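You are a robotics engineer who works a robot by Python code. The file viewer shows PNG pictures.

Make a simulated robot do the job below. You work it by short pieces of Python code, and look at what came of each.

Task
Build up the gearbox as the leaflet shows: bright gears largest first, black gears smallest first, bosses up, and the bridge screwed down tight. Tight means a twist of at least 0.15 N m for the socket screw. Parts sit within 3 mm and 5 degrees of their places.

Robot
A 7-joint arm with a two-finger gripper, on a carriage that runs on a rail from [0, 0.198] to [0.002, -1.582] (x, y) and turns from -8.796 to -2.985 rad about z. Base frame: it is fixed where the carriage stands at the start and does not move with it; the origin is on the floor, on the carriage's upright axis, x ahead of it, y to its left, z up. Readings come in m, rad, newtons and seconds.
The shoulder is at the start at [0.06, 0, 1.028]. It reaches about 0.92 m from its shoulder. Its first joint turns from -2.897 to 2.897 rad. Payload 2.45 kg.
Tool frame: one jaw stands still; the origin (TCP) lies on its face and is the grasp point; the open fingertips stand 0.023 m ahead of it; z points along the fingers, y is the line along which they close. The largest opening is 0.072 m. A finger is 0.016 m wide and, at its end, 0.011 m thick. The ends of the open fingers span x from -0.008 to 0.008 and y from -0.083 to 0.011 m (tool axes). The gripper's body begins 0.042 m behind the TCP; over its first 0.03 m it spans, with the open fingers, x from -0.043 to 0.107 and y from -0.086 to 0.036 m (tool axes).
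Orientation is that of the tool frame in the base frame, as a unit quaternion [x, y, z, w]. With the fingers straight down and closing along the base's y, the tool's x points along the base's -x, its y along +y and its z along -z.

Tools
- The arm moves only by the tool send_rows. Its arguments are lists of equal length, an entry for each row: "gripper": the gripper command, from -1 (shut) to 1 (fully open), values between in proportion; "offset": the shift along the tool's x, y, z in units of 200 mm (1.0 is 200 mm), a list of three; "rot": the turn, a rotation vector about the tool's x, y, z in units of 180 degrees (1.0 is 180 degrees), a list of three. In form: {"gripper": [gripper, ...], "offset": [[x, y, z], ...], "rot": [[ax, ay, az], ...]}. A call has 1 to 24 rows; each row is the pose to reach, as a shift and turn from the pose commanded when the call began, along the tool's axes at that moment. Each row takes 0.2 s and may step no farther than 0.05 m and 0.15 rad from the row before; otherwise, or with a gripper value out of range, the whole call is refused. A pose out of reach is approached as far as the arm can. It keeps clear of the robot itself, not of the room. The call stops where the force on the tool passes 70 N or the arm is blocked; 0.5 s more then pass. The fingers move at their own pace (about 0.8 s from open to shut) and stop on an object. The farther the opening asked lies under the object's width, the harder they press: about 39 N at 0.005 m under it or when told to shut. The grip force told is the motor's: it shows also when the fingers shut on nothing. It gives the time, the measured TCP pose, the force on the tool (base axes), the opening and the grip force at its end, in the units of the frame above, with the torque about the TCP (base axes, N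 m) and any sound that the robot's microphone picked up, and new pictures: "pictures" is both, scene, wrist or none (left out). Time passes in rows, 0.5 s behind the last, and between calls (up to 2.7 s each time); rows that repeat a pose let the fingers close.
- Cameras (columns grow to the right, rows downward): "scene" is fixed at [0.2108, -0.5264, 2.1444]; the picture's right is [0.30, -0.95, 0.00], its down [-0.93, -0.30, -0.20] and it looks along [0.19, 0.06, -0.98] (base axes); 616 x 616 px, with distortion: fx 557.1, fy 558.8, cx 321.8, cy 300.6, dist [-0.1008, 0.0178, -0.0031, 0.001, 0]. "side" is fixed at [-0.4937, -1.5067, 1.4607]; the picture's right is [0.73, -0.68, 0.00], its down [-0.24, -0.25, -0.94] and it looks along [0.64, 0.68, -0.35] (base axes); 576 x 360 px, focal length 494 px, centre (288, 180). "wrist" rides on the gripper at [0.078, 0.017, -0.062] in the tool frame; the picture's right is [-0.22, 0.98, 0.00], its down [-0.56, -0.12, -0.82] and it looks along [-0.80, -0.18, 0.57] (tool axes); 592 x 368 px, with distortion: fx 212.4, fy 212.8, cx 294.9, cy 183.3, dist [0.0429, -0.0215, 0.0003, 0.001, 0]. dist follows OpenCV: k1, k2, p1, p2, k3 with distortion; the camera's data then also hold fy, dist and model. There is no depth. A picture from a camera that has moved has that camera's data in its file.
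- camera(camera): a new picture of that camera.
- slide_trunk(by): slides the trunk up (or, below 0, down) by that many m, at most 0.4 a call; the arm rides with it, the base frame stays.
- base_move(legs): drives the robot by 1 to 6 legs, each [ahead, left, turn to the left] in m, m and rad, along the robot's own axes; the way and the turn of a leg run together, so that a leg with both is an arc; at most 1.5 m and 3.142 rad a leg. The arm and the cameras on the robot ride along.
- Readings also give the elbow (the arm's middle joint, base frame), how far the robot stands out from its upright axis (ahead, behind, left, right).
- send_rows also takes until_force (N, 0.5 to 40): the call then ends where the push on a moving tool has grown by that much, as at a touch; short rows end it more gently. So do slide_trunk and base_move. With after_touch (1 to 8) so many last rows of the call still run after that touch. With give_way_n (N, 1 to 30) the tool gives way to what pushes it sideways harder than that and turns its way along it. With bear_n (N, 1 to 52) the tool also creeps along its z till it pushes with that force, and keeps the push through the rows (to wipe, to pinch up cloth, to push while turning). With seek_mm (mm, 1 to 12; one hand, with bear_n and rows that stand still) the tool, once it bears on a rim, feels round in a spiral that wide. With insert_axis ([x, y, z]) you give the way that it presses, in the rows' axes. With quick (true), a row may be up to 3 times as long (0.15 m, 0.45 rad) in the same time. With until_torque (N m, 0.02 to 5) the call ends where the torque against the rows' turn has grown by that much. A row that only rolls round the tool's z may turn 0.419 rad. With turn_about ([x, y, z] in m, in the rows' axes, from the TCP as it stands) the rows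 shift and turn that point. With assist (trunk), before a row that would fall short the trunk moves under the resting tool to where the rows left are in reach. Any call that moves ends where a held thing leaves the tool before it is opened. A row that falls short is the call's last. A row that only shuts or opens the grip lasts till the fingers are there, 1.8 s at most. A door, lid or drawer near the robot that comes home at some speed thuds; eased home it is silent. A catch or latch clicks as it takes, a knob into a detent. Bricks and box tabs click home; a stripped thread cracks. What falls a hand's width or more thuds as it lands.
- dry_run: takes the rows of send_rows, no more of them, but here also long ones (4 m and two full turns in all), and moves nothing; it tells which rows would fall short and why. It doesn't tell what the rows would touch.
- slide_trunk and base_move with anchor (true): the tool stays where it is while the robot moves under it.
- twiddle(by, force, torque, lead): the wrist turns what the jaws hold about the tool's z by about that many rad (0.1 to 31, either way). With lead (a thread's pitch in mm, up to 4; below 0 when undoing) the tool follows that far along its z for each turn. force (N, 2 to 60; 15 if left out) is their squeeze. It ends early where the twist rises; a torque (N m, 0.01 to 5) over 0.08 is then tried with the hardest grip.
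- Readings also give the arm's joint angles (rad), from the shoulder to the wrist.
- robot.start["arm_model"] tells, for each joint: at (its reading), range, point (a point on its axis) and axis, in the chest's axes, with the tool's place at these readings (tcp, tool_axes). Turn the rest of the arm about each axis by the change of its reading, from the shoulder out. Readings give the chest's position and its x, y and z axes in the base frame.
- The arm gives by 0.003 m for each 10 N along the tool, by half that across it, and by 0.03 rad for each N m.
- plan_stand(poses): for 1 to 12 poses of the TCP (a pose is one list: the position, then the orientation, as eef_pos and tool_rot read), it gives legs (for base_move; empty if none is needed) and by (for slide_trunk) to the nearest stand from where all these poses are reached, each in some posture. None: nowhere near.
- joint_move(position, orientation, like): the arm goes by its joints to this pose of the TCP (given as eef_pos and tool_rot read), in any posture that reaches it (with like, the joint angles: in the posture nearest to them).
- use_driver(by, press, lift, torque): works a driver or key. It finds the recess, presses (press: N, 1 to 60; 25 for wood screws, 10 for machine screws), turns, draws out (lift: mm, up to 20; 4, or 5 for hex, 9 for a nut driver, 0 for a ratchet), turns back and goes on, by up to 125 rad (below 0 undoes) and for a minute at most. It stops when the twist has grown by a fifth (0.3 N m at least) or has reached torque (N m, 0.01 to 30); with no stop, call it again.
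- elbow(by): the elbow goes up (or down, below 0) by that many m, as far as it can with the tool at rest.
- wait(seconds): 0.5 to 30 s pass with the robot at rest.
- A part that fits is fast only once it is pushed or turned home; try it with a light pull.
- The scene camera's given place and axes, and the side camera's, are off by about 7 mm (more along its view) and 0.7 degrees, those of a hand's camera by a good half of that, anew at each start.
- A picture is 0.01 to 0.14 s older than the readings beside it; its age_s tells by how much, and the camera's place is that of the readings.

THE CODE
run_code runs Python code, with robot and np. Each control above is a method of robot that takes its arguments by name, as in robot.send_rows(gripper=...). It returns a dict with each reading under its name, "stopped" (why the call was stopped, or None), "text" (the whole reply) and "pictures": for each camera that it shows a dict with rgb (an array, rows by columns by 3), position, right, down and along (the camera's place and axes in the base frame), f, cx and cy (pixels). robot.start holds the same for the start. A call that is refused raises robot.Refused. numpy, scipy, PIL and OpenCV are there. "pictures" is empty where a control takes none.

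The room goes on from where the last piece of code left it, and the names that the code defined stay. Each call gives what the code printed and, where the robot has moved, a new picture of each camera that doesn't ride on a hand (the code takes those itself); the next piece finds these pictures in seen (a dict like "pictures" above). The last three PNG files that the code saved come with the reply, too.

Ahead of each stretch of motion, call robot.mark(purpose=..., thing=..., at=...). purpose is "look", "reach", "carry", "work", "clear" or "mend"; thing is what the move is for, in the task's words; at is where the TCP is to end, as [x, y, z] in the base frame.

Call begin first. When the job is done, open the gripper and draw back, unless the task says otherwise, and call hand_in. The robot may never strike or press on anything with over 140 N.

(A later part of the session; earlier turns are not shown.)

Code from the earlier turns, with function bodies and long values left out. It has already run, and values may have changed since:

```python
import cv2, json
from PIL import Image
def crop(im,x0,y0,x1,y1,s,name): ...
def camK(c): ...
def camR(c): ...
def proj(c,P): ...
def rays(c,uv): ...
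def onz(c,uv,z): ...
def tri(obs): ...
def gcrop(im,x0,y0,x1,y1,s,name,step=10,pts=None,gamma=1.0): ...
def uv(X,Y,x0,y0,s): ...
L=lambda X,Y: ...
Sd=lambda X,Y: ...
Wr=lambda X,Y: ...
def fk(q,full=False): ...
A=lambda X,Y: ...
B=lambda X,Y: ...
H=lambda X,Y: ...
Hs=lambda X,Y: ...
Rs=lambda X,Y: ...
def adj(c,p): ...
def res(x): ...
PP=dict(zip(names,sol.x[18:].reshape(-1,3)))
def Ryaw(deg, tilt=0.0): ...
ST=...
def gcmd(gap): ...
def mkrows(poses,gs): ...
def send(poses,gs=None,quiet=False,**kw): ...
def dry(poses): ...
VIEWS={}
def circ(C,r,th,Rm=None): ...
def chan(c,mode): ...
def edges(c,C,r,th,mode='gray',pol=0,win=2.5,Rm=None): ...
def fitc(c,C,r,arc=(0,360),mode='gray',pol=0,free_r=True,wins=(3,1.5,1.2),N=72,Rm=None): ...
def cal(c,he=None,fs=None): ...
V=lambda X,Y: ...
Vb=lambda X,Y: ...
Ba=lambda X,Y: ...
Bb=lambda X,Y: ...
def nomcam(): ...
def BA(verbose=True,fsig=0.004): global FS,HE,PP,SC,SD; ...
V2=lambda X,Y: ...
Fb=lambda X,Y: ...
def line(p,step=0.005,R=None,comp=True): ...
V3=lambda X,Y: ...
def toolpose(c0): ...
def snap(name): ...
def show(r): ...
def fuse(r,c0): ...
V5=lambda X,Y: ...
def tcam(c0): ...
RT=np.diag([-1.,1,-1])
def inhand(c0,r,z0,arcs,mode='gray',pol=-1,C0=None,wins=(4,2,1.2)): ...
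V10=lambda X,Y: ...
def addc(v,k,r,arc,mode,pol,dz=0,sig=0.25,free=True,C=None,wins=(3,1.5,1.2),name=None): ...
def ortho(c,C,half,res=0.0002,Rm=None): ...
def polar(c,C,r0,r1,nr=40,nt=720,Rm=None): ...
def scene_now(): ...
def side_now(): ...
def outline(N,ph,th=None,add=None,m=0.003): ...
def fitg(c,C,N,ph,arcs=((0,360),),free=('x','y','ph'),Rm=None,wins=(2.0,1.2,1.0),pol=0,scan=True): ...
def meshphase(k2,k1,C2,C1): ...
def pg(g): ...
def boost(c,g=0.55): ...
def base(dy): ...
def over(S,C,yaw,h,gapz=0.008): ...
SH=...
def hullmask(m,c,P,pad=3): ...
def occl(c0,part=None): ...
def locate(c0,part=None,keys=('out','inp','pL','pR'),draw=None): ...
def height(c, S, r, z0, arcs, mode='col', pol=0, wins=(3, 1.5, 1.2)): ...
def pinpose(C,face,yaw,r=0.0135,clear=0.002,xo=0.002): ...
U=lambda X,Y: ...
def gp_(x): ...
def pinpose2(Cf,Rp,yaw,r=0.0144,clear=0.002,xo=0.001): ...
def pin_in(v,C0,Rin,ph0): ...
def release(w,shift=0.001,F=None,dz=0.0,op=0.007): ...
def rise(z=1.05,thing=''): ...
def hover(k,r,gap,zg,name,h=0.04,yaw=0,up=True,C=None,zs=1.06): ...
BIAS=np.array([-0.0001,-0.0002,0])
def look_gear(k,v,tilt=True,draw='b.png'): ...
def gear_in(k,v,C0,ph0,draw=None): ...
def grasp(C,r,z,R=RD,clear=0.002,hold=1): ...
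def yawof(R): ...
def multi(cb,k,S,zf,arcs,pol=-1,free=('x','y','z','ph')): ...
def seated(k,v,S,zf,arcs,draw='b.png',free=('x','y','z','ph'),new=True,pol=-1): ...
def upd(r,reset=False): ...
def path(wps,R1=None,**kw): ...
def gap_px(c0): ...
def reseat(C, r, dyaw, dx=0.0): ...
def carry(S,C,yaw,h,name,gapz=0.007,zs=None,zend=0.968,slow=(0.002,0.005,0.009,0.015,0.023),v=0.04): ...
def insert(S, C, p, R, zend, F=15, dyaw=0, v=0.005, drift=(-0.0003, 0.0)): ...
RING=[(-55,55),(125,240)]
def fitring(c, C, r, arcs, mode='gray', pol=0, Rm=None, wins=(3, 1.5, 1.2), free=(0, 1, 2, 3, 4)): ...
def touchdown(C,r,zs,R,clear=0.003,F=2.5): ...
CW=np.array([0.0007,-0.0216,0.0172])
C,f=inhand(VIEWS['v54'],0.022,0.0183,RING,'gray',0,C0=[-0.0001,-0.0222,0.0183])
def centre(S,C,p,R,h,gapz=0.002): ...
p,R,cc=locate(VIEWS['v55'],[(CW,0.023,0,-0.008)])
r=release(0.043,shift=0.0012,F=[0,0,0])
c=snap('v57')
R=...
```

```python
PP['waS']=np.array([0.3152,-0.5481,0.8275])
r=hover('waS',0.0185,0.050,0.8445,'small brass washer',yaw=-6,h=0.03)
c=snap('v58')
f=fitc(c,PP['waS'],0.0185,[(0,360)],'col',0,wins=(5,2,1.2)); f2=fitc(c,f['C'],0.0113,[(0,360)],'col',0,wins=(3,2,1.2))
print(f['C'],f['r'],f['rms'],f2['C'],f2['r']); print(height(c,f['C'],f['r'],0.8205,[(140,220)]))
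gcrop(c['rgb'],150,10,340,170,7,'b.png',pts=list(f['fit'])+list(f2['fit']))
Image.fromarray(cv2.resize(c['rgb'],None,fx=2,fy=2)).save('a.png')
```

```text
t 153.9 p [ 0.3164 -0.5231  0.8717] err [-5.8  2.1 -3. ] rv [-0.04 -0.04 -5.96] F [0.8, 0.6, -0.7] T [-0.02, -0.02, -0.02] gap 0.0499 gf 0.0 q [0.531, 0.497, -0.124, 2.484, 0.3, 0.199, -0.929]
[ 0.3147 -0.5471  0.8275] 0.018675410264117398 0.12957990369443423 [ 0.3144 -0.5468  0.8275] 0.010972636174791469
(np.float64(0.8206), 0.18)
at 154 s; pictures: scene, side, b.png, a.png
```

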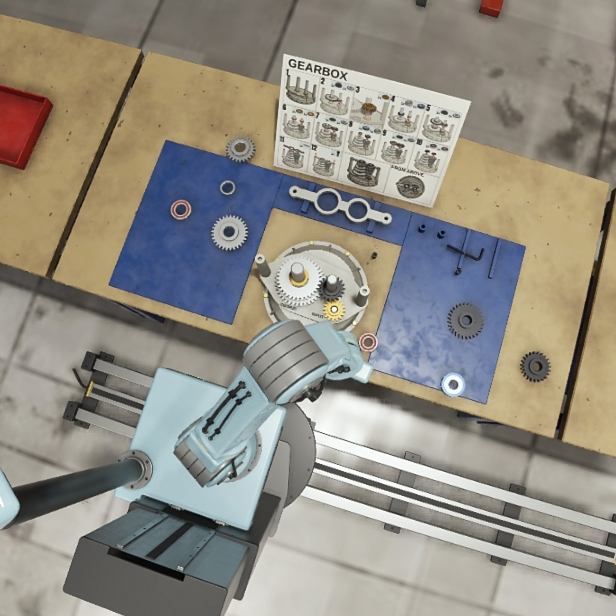

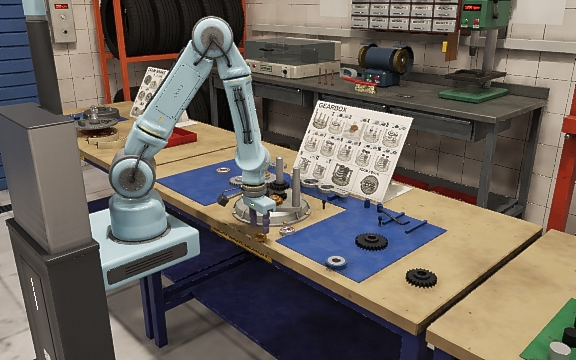

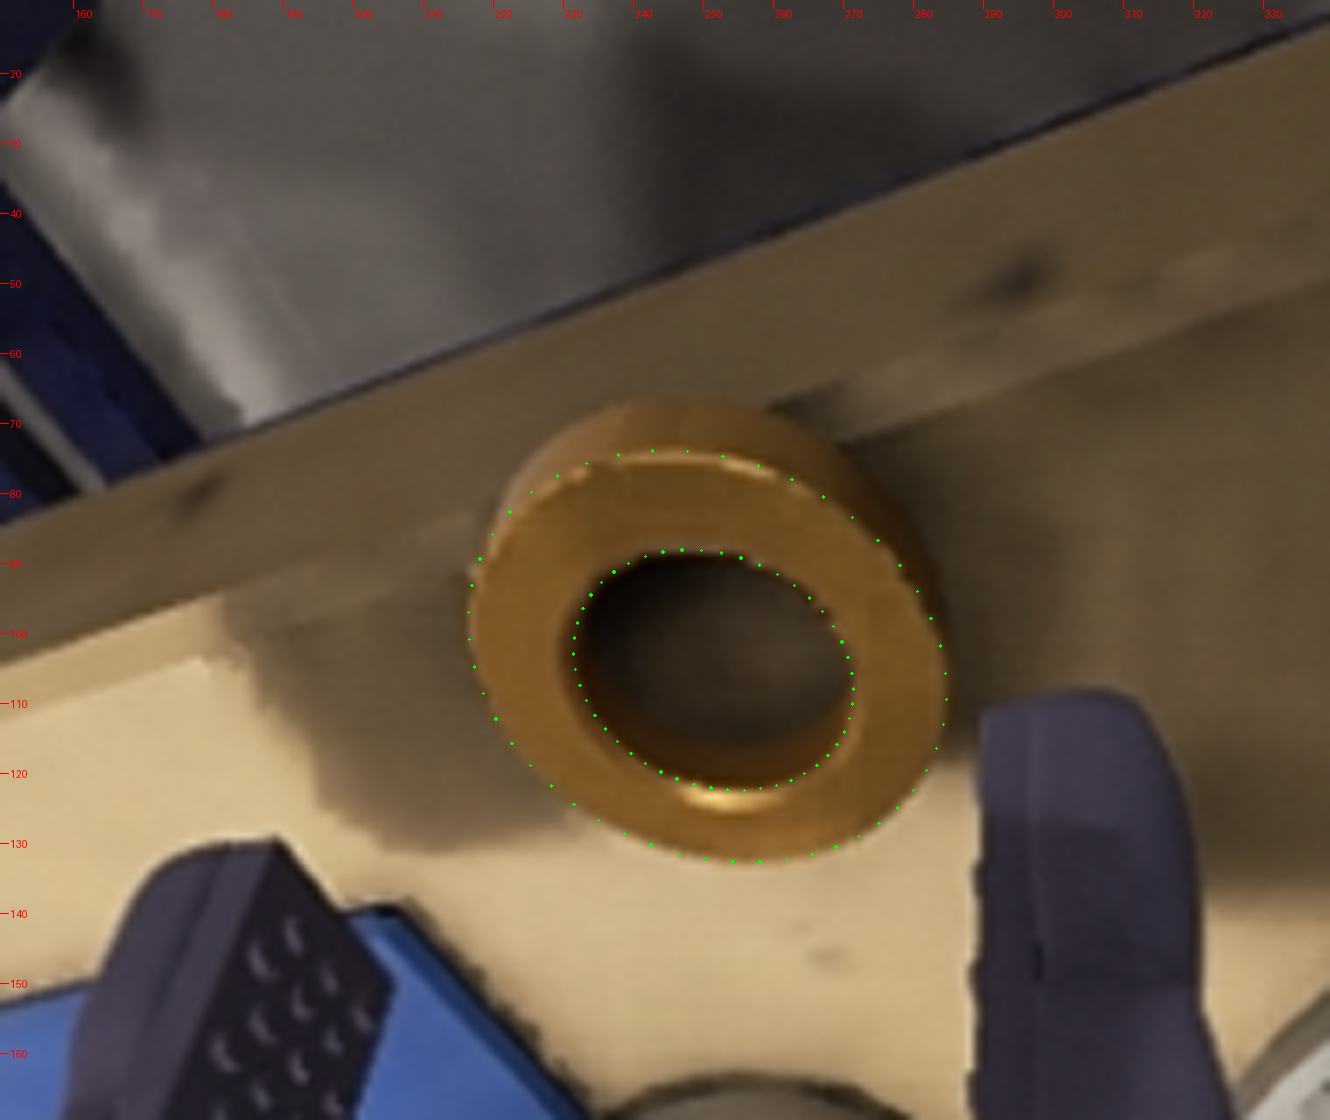

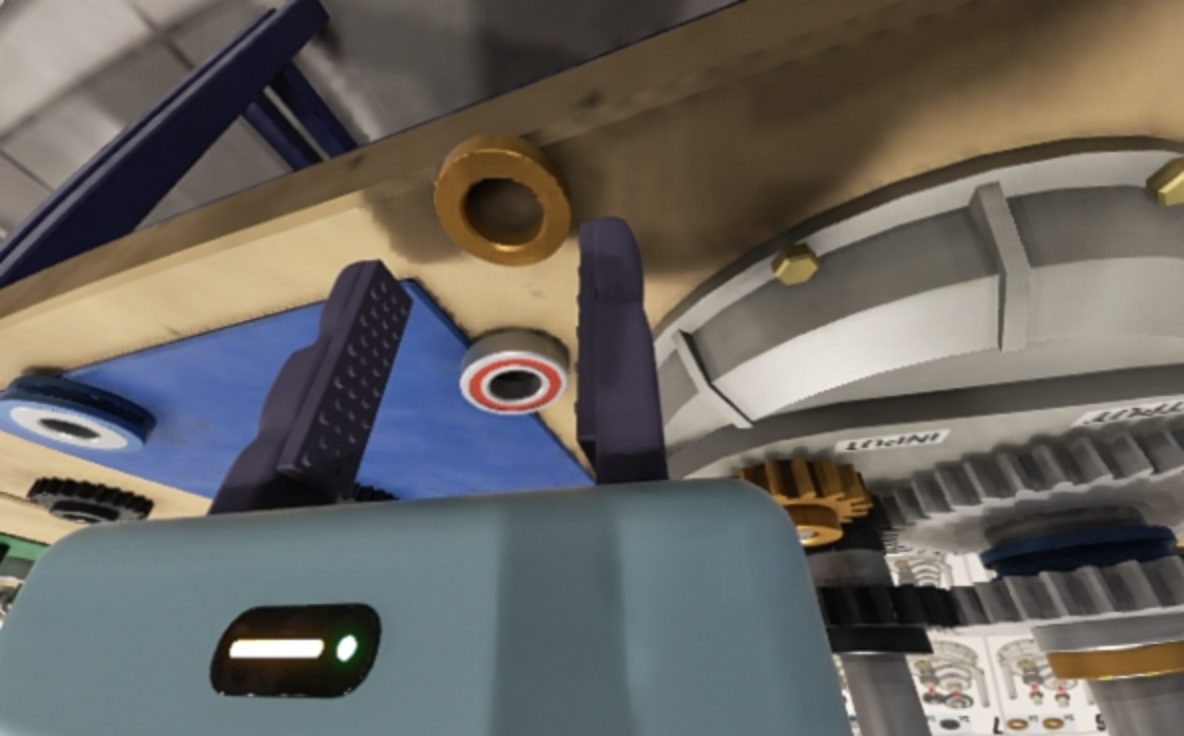

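```python
ST['ep']=ST['p']-ST['cp']; R=Ryaw(-6); Cw=f['C'].copy()
r=touchdown(Cw,0.0185,0.8205,R,clear=0.0035)
c=snap('v59'); t=tcam(VIEWS['v59'])
f=fitc(c,Cw,0.0187,[(-55,55),(100,250)],'col',0,wins=(4,2,1.2)); Ct=ST['R'].T@(f['C']-ST['p']); print(f['C'],f['r'],f['rms'],'tool',Ct)
Cc=t['position']+(Ct-t['position'])*0.01865/f['r']; print(Cc)
gcrop(boost(c,0.7)['rgb'],150,50,340,200,7,'a.png',pts=list(f['fit']))
def pinch(Ct,r,under=0.0028,dz=0.0):
    R0=ST['cR']; q=ST['cp']+R0@np.array([Ct[0],Ct[1]+r+0.0003,dz])
    return send([(q,R0)]*5,[gcmd(2*r+0.0065)]*2+[gcmd(2*r-under)]*3)
if r['stopped'] and Cc[1]<-0.0195 and Cc[2]<0.019:
    r=pinch(Cc,0.0185)
    c=snap('v60'); C,f=inhand(VIEWS['v60'],0.0186,0.017,RING,'col',0); print(C,f['rms'])
    gcrop(boost(c,0.7)['rgb'],150,50,340,200,7,'b.png',pts=list(f['fit']))
```

```text
t 156.3 p [ 0.3178 -0.5258  0.8438] err [-5.8  2.1 -3. ] rv [-0.04 -0.02 -5.94] F [-0.5, 0.0, 0.6] T [-0.01, -0.03, 0.02] gap 0.0499 gf 0.1 q [0.593, 0.586, -0.054, 2.477, 0.339, 0.096, -0.92]
   > stopped in row 9: the force on the tool changed by as much as was asked; the commanded pose now lies on the row's line, as far along as the tool got
[ 0.3152 -0.5473  0.8275] 0.01837170809669853 0.11077446216510828 tool [ 0.0004 -0.0217  0.0163]
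[-0.0006 -0.0222  0.0174]
t 157.6 p [ 0.3183 -0.5295  0.8434] err [-5.5  1.9 -3.3] rv [ 0.06  0.02 -5.96] F [0.08, -0.15, 0.31] T [-0.01, 0.01, -0.01] gap 0.0368 gf 21.3 q [0.599, 0.588, -0.058, 2.466, 0.33, 0.112, -0.925]
[ 0.0006 -0.0192  0.0171] 0.06680427317789872
at 158 s; pictures: scene, side, a.png, b.png
```

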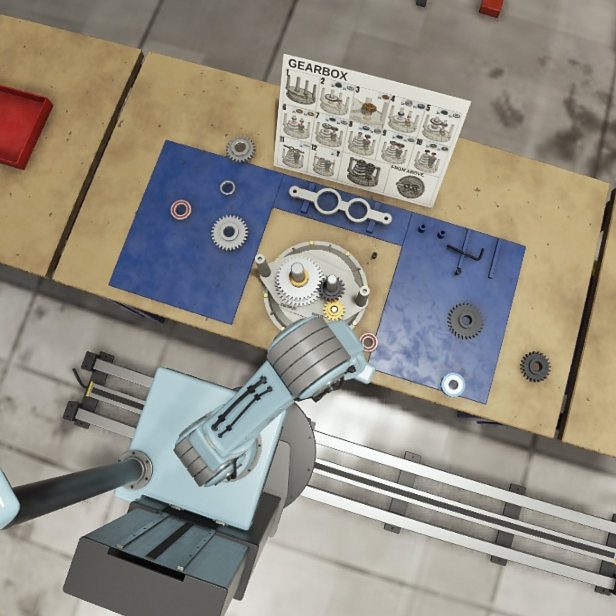

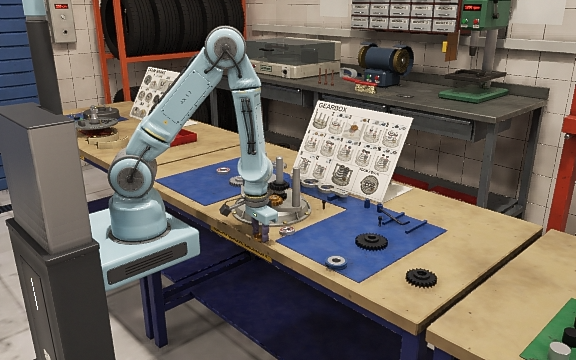

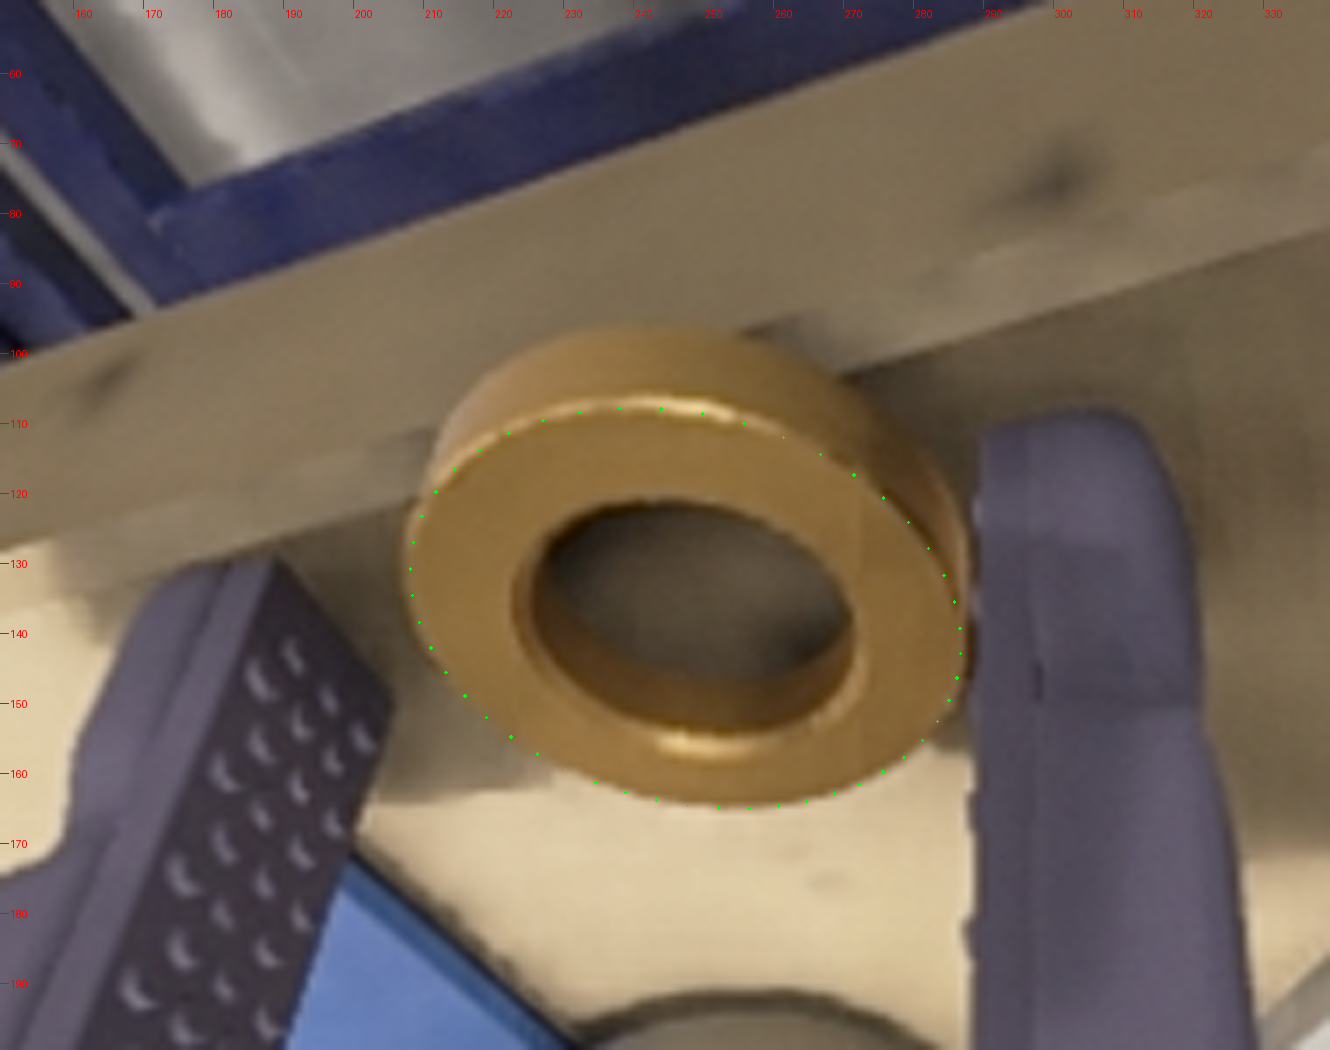

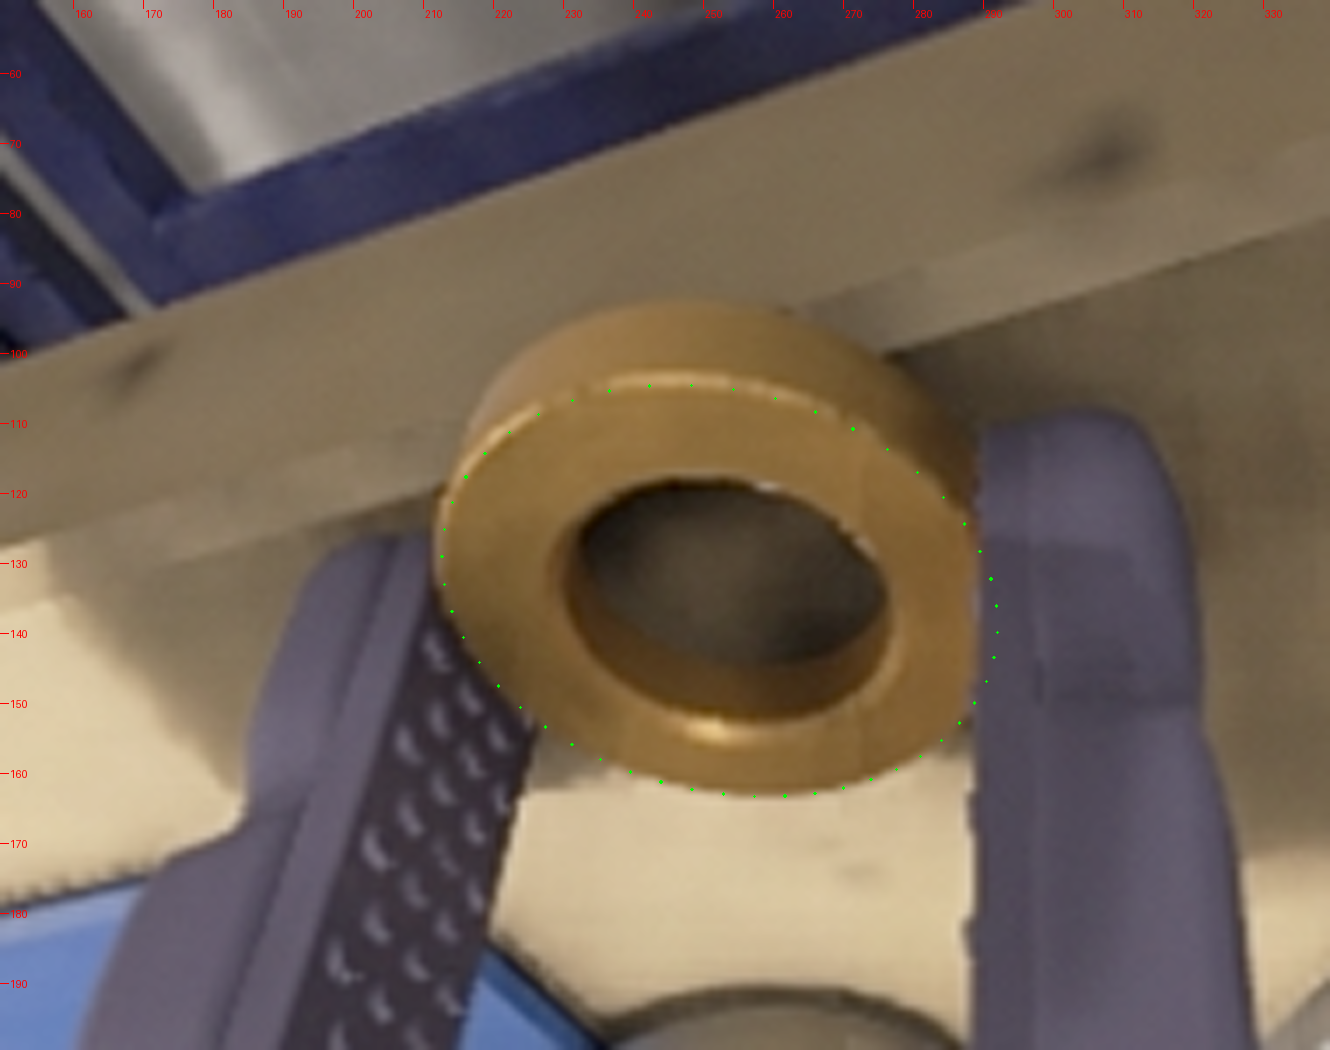

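```python
CW=np.array([0.0009,-0.0189,0.0167])
ST['ep']=np.array([-0.0046,-0.0001,-0.0003])
r=carry(SH['inp']+BIAS,CW,-6,0.007,'small brass washer',gapz=0.005); assert not r['stopped']
c=snap('v61')
C,f=inhand(VIEWS['v61'],0.0186,0.017,RING,'col',0,C0=[0.0006,-0.0192,0.0171]); print(C,f['rms'])
p,R,cc=locate(VIEWS['v61'],[(CW,0.020,0,-0.008)],draw='a.png'); print(p+R@CW-SH['inp'])
gcrop(boost(c,0.7)['rgb'],170,60,340,190,8,'b.png',pts=proj(cc,circ(SH['inp'],0.0086,np.linspace(0,6.28,40))))
```

```text
18 rows
t 161.6 p [ 0.4731 -0.4426  1.0336] err [-5.8  0.7 -1.9] rv [ 0.08  0.03 -5.98] F [-0.4, 0.0, -0.2] T [0.0, 0.02, 0.02] gap 0.0368 gf 20.6 q [0.087, 0.314, -0.208, 1.991, -0.175, 0.99, -0.503]
[ 0.0007 -0.0191  0.017 ] 0.06701214990632455
locate: shift mm [-0.12 -0.61  0.64] rot [ 0.12  0.   -0.03] [('out', 68), ('out', 33), ('pR', 90)] med px 0.24
[-0.0014  0.      0.011 ]
at 162 s; pictures: scene, side, a.png, b.png
```

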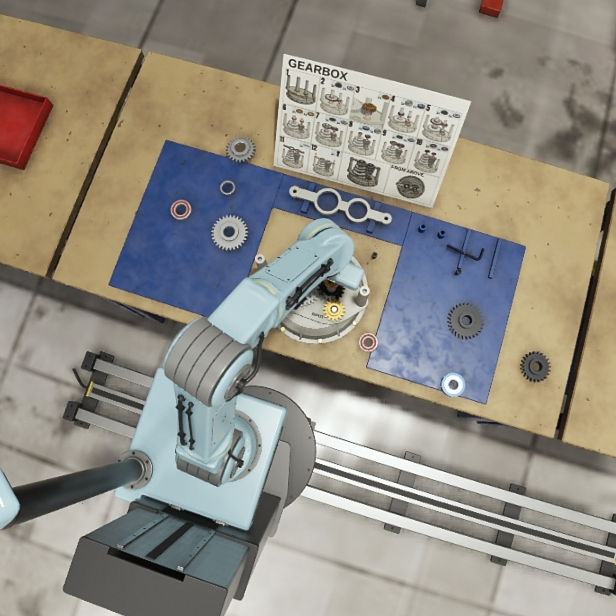

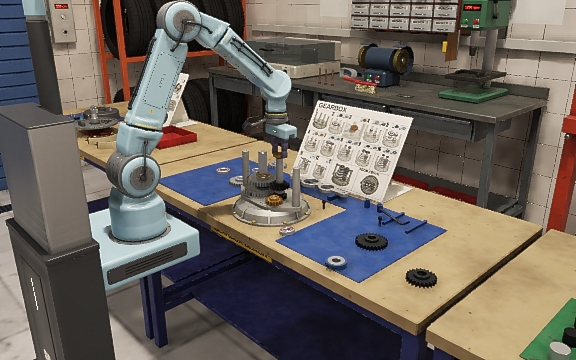

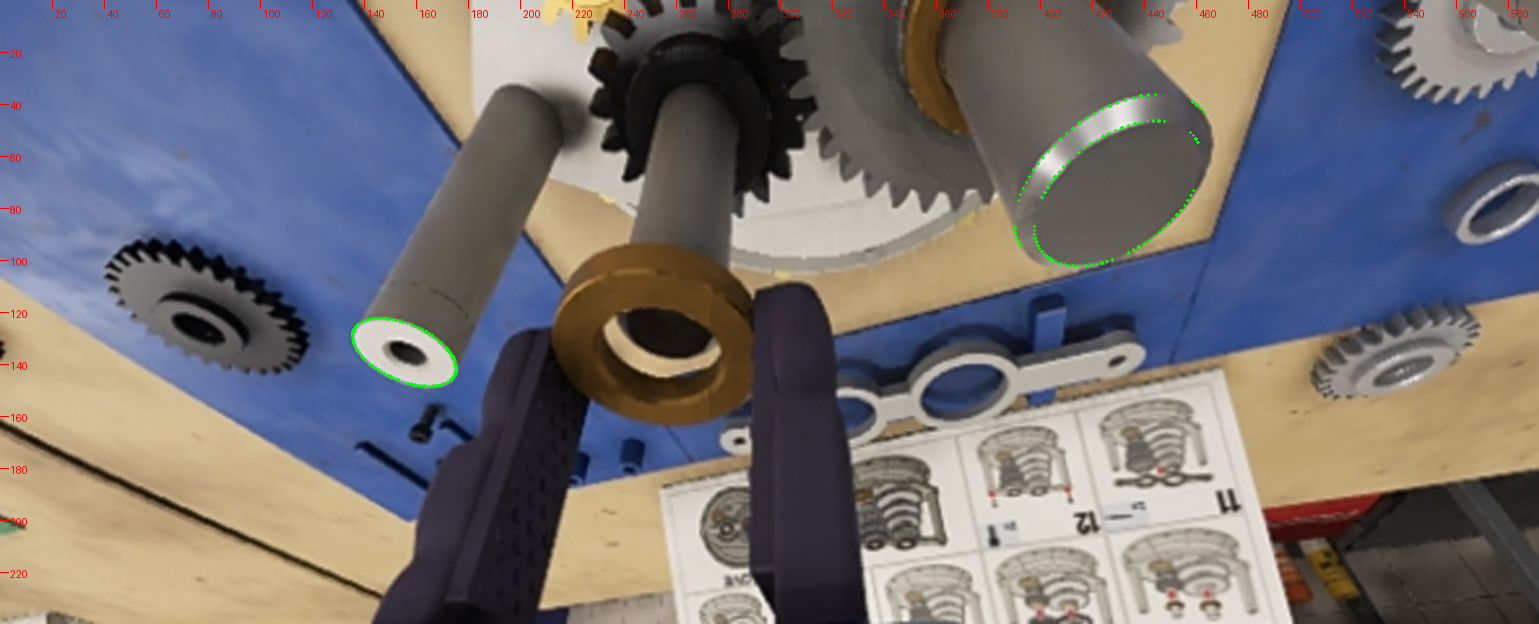

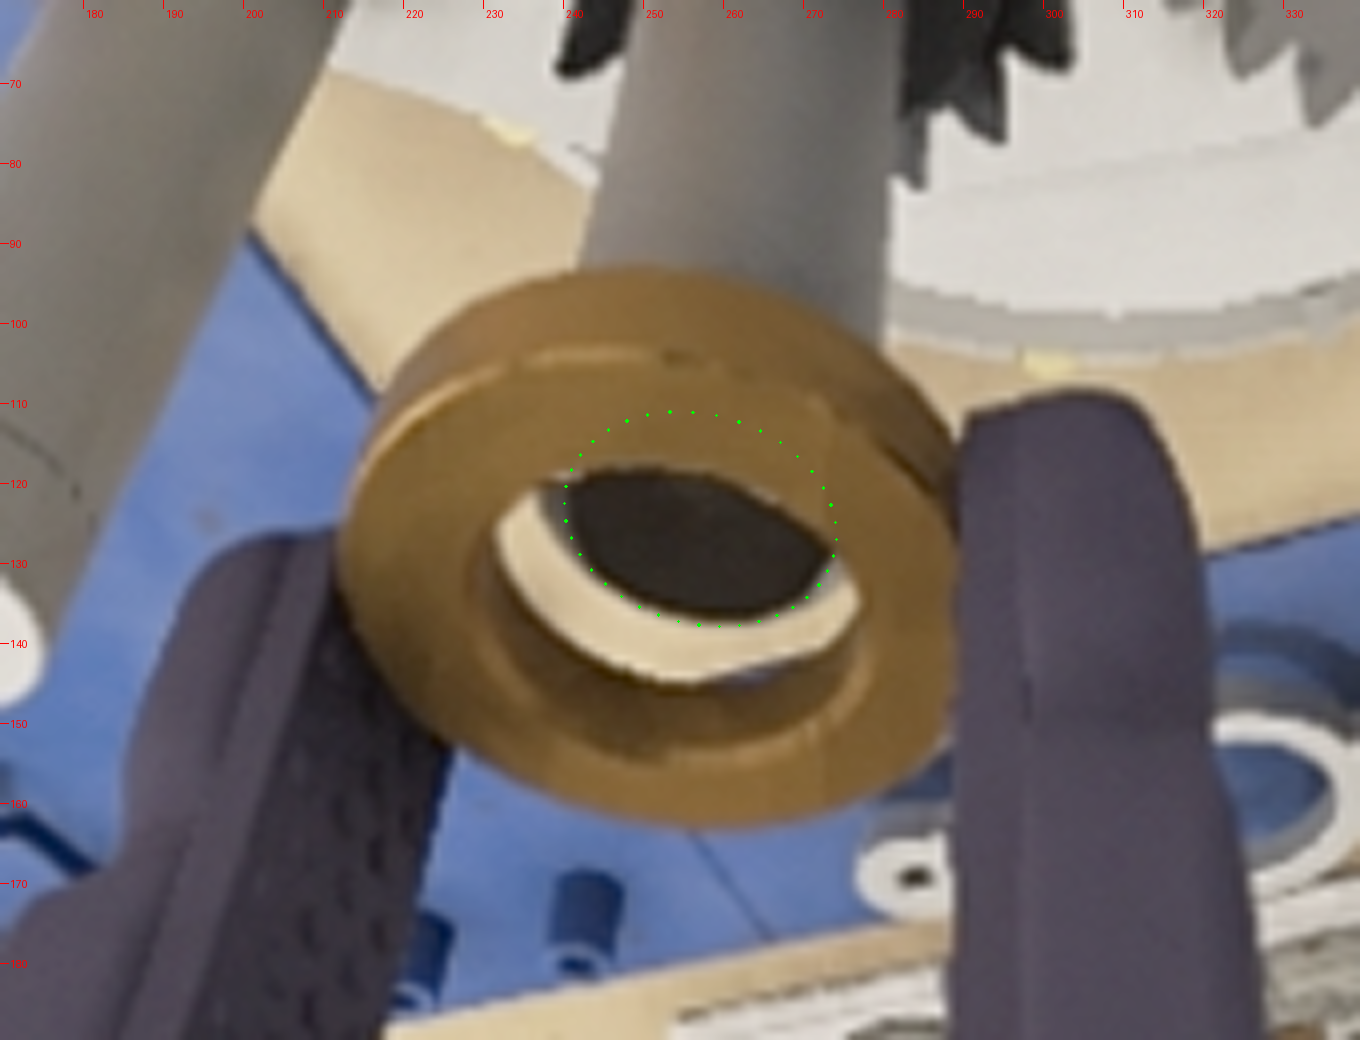

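```python
ST['ep']=p-ST['cp']
r=insert(SH['inp'],CW,p,R,0.968,F=6); assert not r['stopped']
robot.mark(purpose='clear',thing='small brass washer',at=[float(x) for x in ST['p']])
r=release(0.037,shift=0.0012)
c=snap('v62')
print(height(c,SH['inp'],0.0187,0.934,[(120,250)]), height(c,SH['inp'],0.0113,0.934,[(140,230)]))
gcrop(boost(c,0.7)['rgb'],120,0,400,200,5,'a.png',pts=proj(c,circ([*SH['inp'][:2],0.934],0.0187,np.linspace(0,6.28,40))))
```

```text
correction [ 1.3248 -0.2348]
t 162.9 p [ 0.4744 -0.443   1.0285] err [-5.9  0.1 -1.3] rv [ 0.12  0.05 -5.98] F [0.0, 2.4, 1.0] T [0.07, 0.06, 0.01] gap 0.0368 gf 20.7 q [0.091, 0.325, -0.206, 1.995, -0.166, 0.972, -0.501]
   > stopped in row 4: the force on the tool changed by as much as was asked; the commanded pose now lies on the row's line, as far along as the tool got
Traceback (most recent call last):
  File "code93", line 2, in <module>
    r=insert(SH['inp'],CW,p,R,0.968,F=6); assert not r['stopped']
                                                 ^^^^^^^^^^^^^^^^
AssertionError
at 163 s; pictures: scene, side
```

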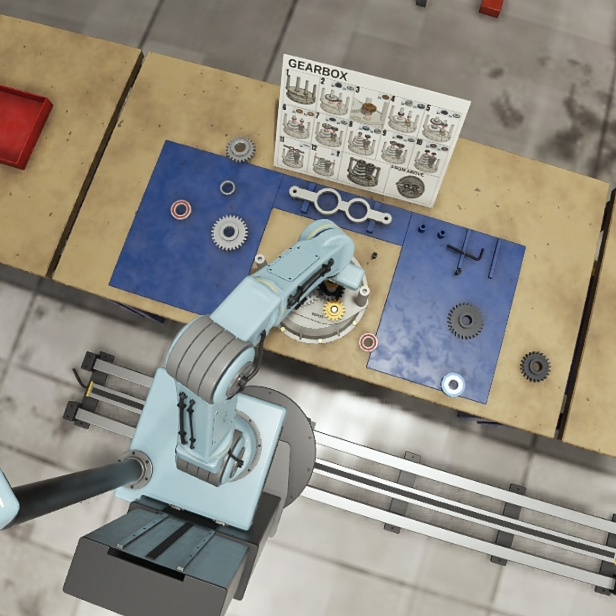

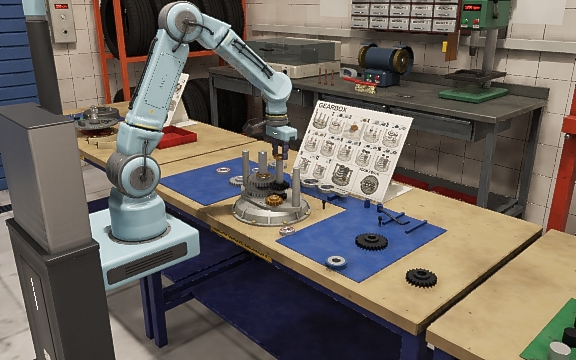

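```python
c=snap('v62')
C,f=inhand(VIEWS['v62'],0.0186,0.017,RING,'col',0,C0=[0.0006,-0.0192,0.0171]); print(C,f['rms'])
for v in ('v61','v62'):
    fr=fitring(tcam(VIEWS[v]),C,0.0186,[(-55,55),(110,250)],'col',Rm=RT); print(fr['C'],fr['tilt'],fr['rms'])
p,R,cc=locate(VIEWS['v62'],[(CW,0.020,0,-0.008)]); print(p+R@CW-SH['inp'])
gcrop(boost(c,0.7)['rgb'],170,60,340,190,8,'b.png',pts=proj(cc,circ(SH['inp'],0.0086,np.linspace(0,6.28,40))))
print(ST['last']['text'])
```

```text
[ 0.0007 -0.019   0.017 ] 0.07298968266127479
[ 0.0012 -0.0188  0.0163] [0.0099 0.7812] 0.09283743103107175
[ 0.0012 -0.0188  0.0163] [0.0675 0.7294] 0.10212959997185059
locate: shift mm [ 0.03 -0.67 -0.33] rot [ 0.04  0.02 -0.04] [('out', 61), ('out', 30), ('pR', 90)] med px 0.22
[ 0.0001 -0.0004  0.0049]
time_s: 162.9
eef_pos: [0.4749, -0.4427, 1.0281]
tool_rot: [0.052, 0.999, 0.002, -0.001]
contact_force: [0.0, 2.4, 1.0]
torque: [0.07, 0.06, 0.01]
finger_gap: 0.0368
grip_force: 20.7
joint angles: [0.091, 0.325, -0.206, 1.995, -0.166, 0.972, -0.501]
elbow: [0.2257, -0.3576, 1.4022]
joints allow a turn about the tool's z of: [5.585, -3.316]
trunk travel left (down, up): [-0.511, 0.079]
robot x, y, heading: [0.0012, -0.3333, -0.001]
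stands out: [0.537, 0.228, 0.743, 1.457]
chest position: [0.0007, -0.3348, 1.0278]
chest axes: [[1.0, 0.0014, 0.0], [-0.0014, 1.0, -0.0002], [0.0, 0.0002, 1.0]]
stopped in row 4: the force on the tool changed by as much as was asked; the commanded pose now lies on the row's line, as far along as the tool got
at 163 s; pictures: b.png
```

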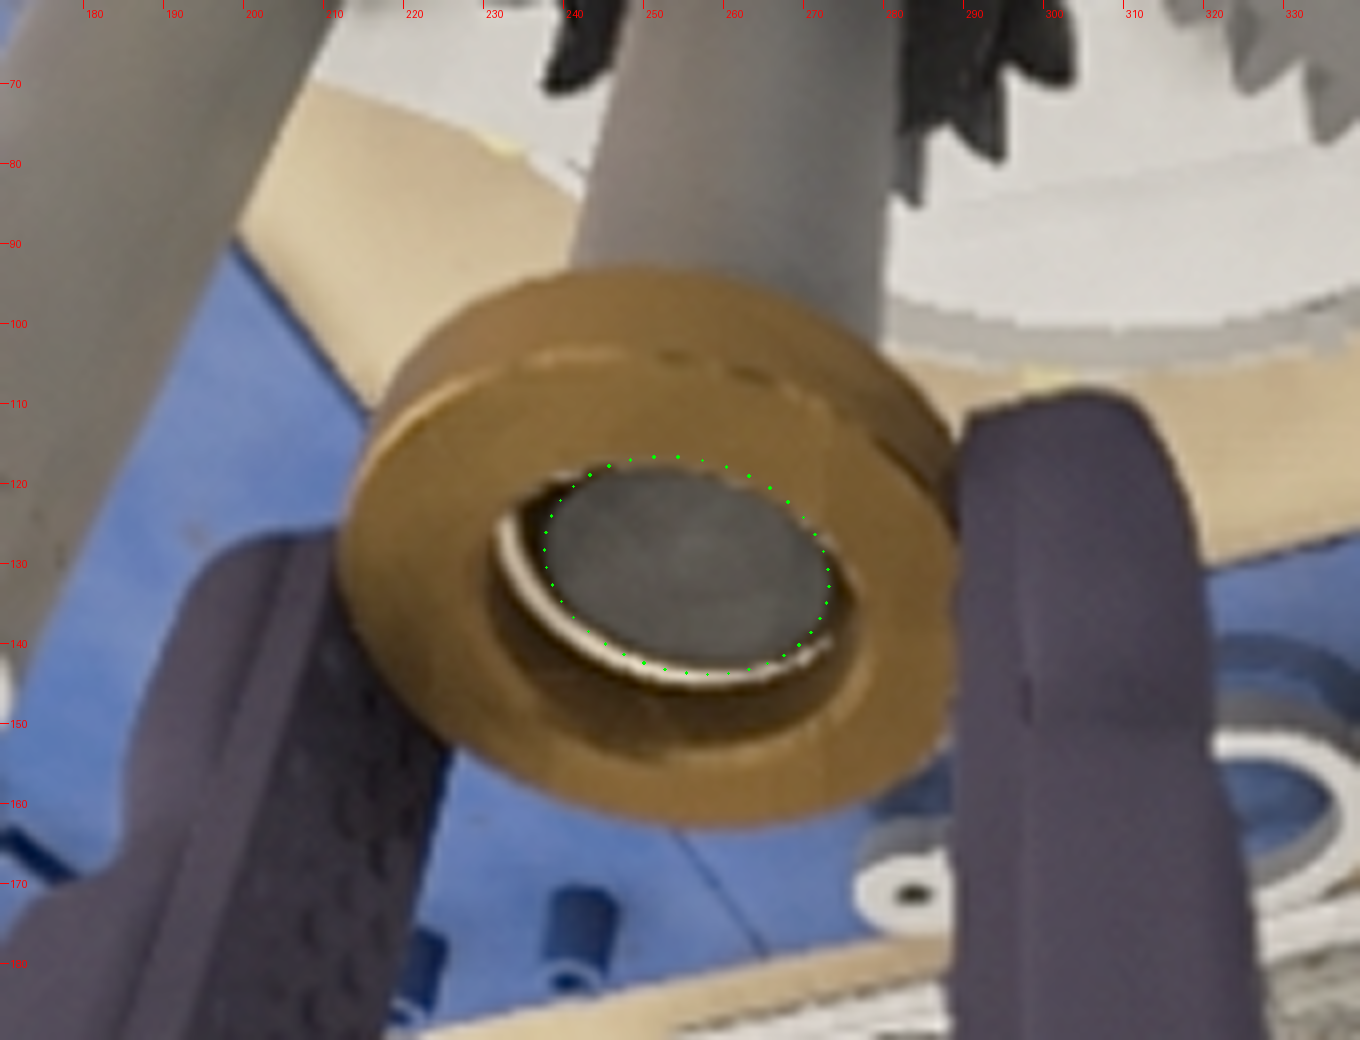

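```python
def godown(dxy,zend,F=8,v=0.005,drift=(-0.0003,0.0)):
    ST['ep']=ST['p']-ST['cp']; p=ST['p']; xy=p[:2]+np.array(dxy); xe=xy+np.array(drift)*(p[2]-zend)/0.08
    return send(path([[*xy,p[2]-0.0003],[*xe,zend]],None,v=v,acc=0.0012,rc=0.0005,vend=0.003),until_force=F)
r=godown([0,0.0008],0.968); assert not r['stopped']
robot.mark(purpose='clear',thing='small brass washer',at=[float(x) for x in ST['p']])
r=release(0.037,shift=0.0012)
c=snap('v63')
print(height(c,SH['inp'],0.0187,0.934,[(120,250)]), height(c,SH['inp'],0.0113,0.934,[(140,230)]))
gcrop(boost(c,0.7)['rgb'],120,0,400,200,5,'a.png',pts=proj(c,circ([*SH['inp'][:2],0.934],0.0187,np.linspace(0,6.28,40))))
```

```text
t 166.3 p [ 0.4741 -0.4427  0.9672] err [-6.1 -0.4 -2. ] rv [ 0.14  0.06 -5.97] F [0.1, 0.3, 0.1] T [0.03, -0.03, 0.01] gap 0.0368 gf 21.7 q [0.11, 0.426, -0.183, 2.068, -0.072, 0.768, -0.473]
t 167.1 p [ 0.4738 -0.4413  0.9669] err [-6.4 -0.2 -2.4] rv [ 0.15  0.06 -5.97] F [0.4, -0.4, -0.6] T [0.01, 0.02, 0.01] gap 0.044 gf 0.5 q [0.108, 0.424, -0.183, 2.07, -0.072, 0.766, -0.469]
(np.float64(0.9339), 0.45) (np.float64(0.932), 0.24)
at 167 s; pictures: scene, side, a.png
```

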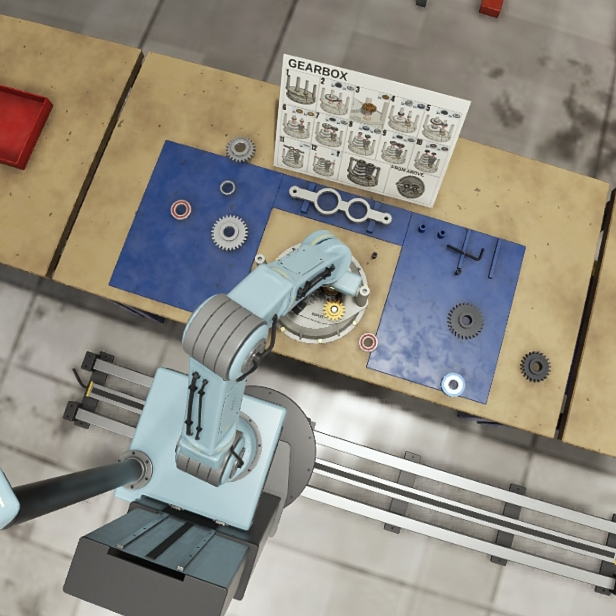

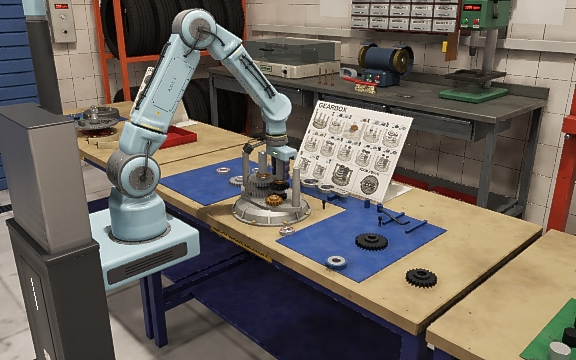

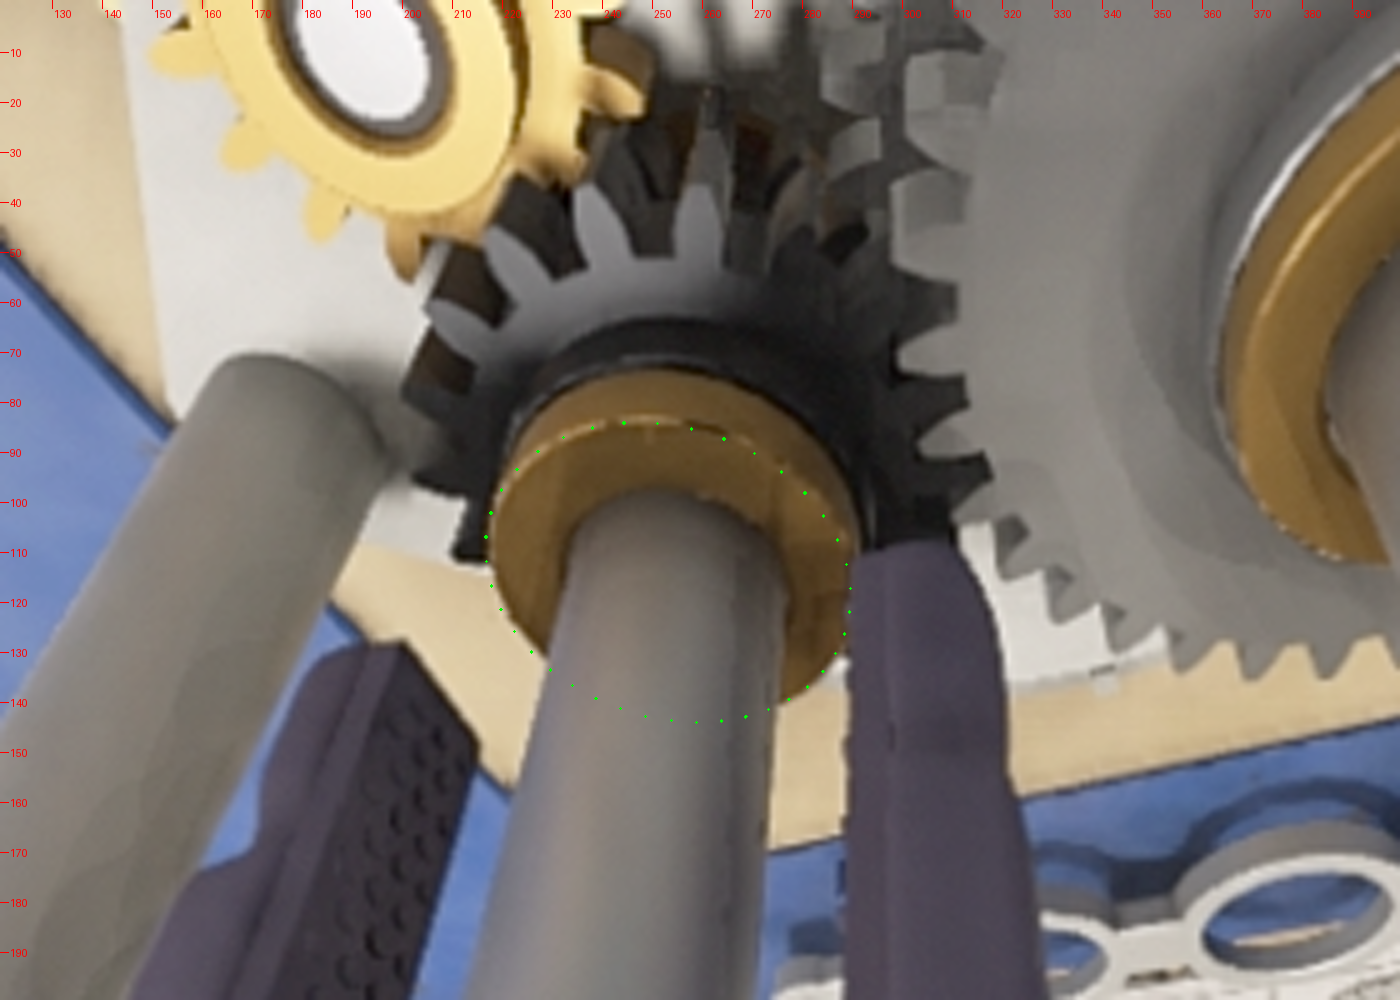

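```python
PP['G3']=np.array([0.548,-0.173,0.8437])
r=hover('G3',0.0228,0.058,0.8605,'third bright gear',yaw=-6,h=0.03)
f,g=look_gear('G3','v64')
```

```text
t 170.2 p [ 0.5529 -0.1467  0.8917] err [-4.  -0.5 -0.6] rv [-0.06  0.08 -6.02] F [0.1, -0.1, -0.6] T [-0.01, 0.01, -0.02] gap 0.0575 gf 0.1 q [-0.403, 0.73, -0.058, 1.751, -0.14, 0.775, 0.218]
boss [ 0.5454 -0.1728  0.8437] 0.0224 0.25 bore [ 0.5447 -0.1724  0.8437] 0.0137
{'C': array([ 0.5458, -0.1731,  0.8353]), 'ph': np.float64(3.770158606822556), 'prm': {'x': 0.3, 'y': -0.32, 'z': -0.9, 'ph': 2.86}, 'rms': 0.12, 'n': 201, 'scan': (np.float64(9.69), np.float64(5.2))}
{'C': array([ 0.5458, -0.1732,  0.8352]), 'ph': np.float64(3.7156935497158132), 'prm': {'x': 0.07, 'y': -0.05, 'z': -0.14, 'ph': -0.04, 'rx': -0.14, 'ry': -0.04}, 'rms': 0.12, 'n': 200, 'scan': None}
at 170 s; pictures: scene, side, b.png
```

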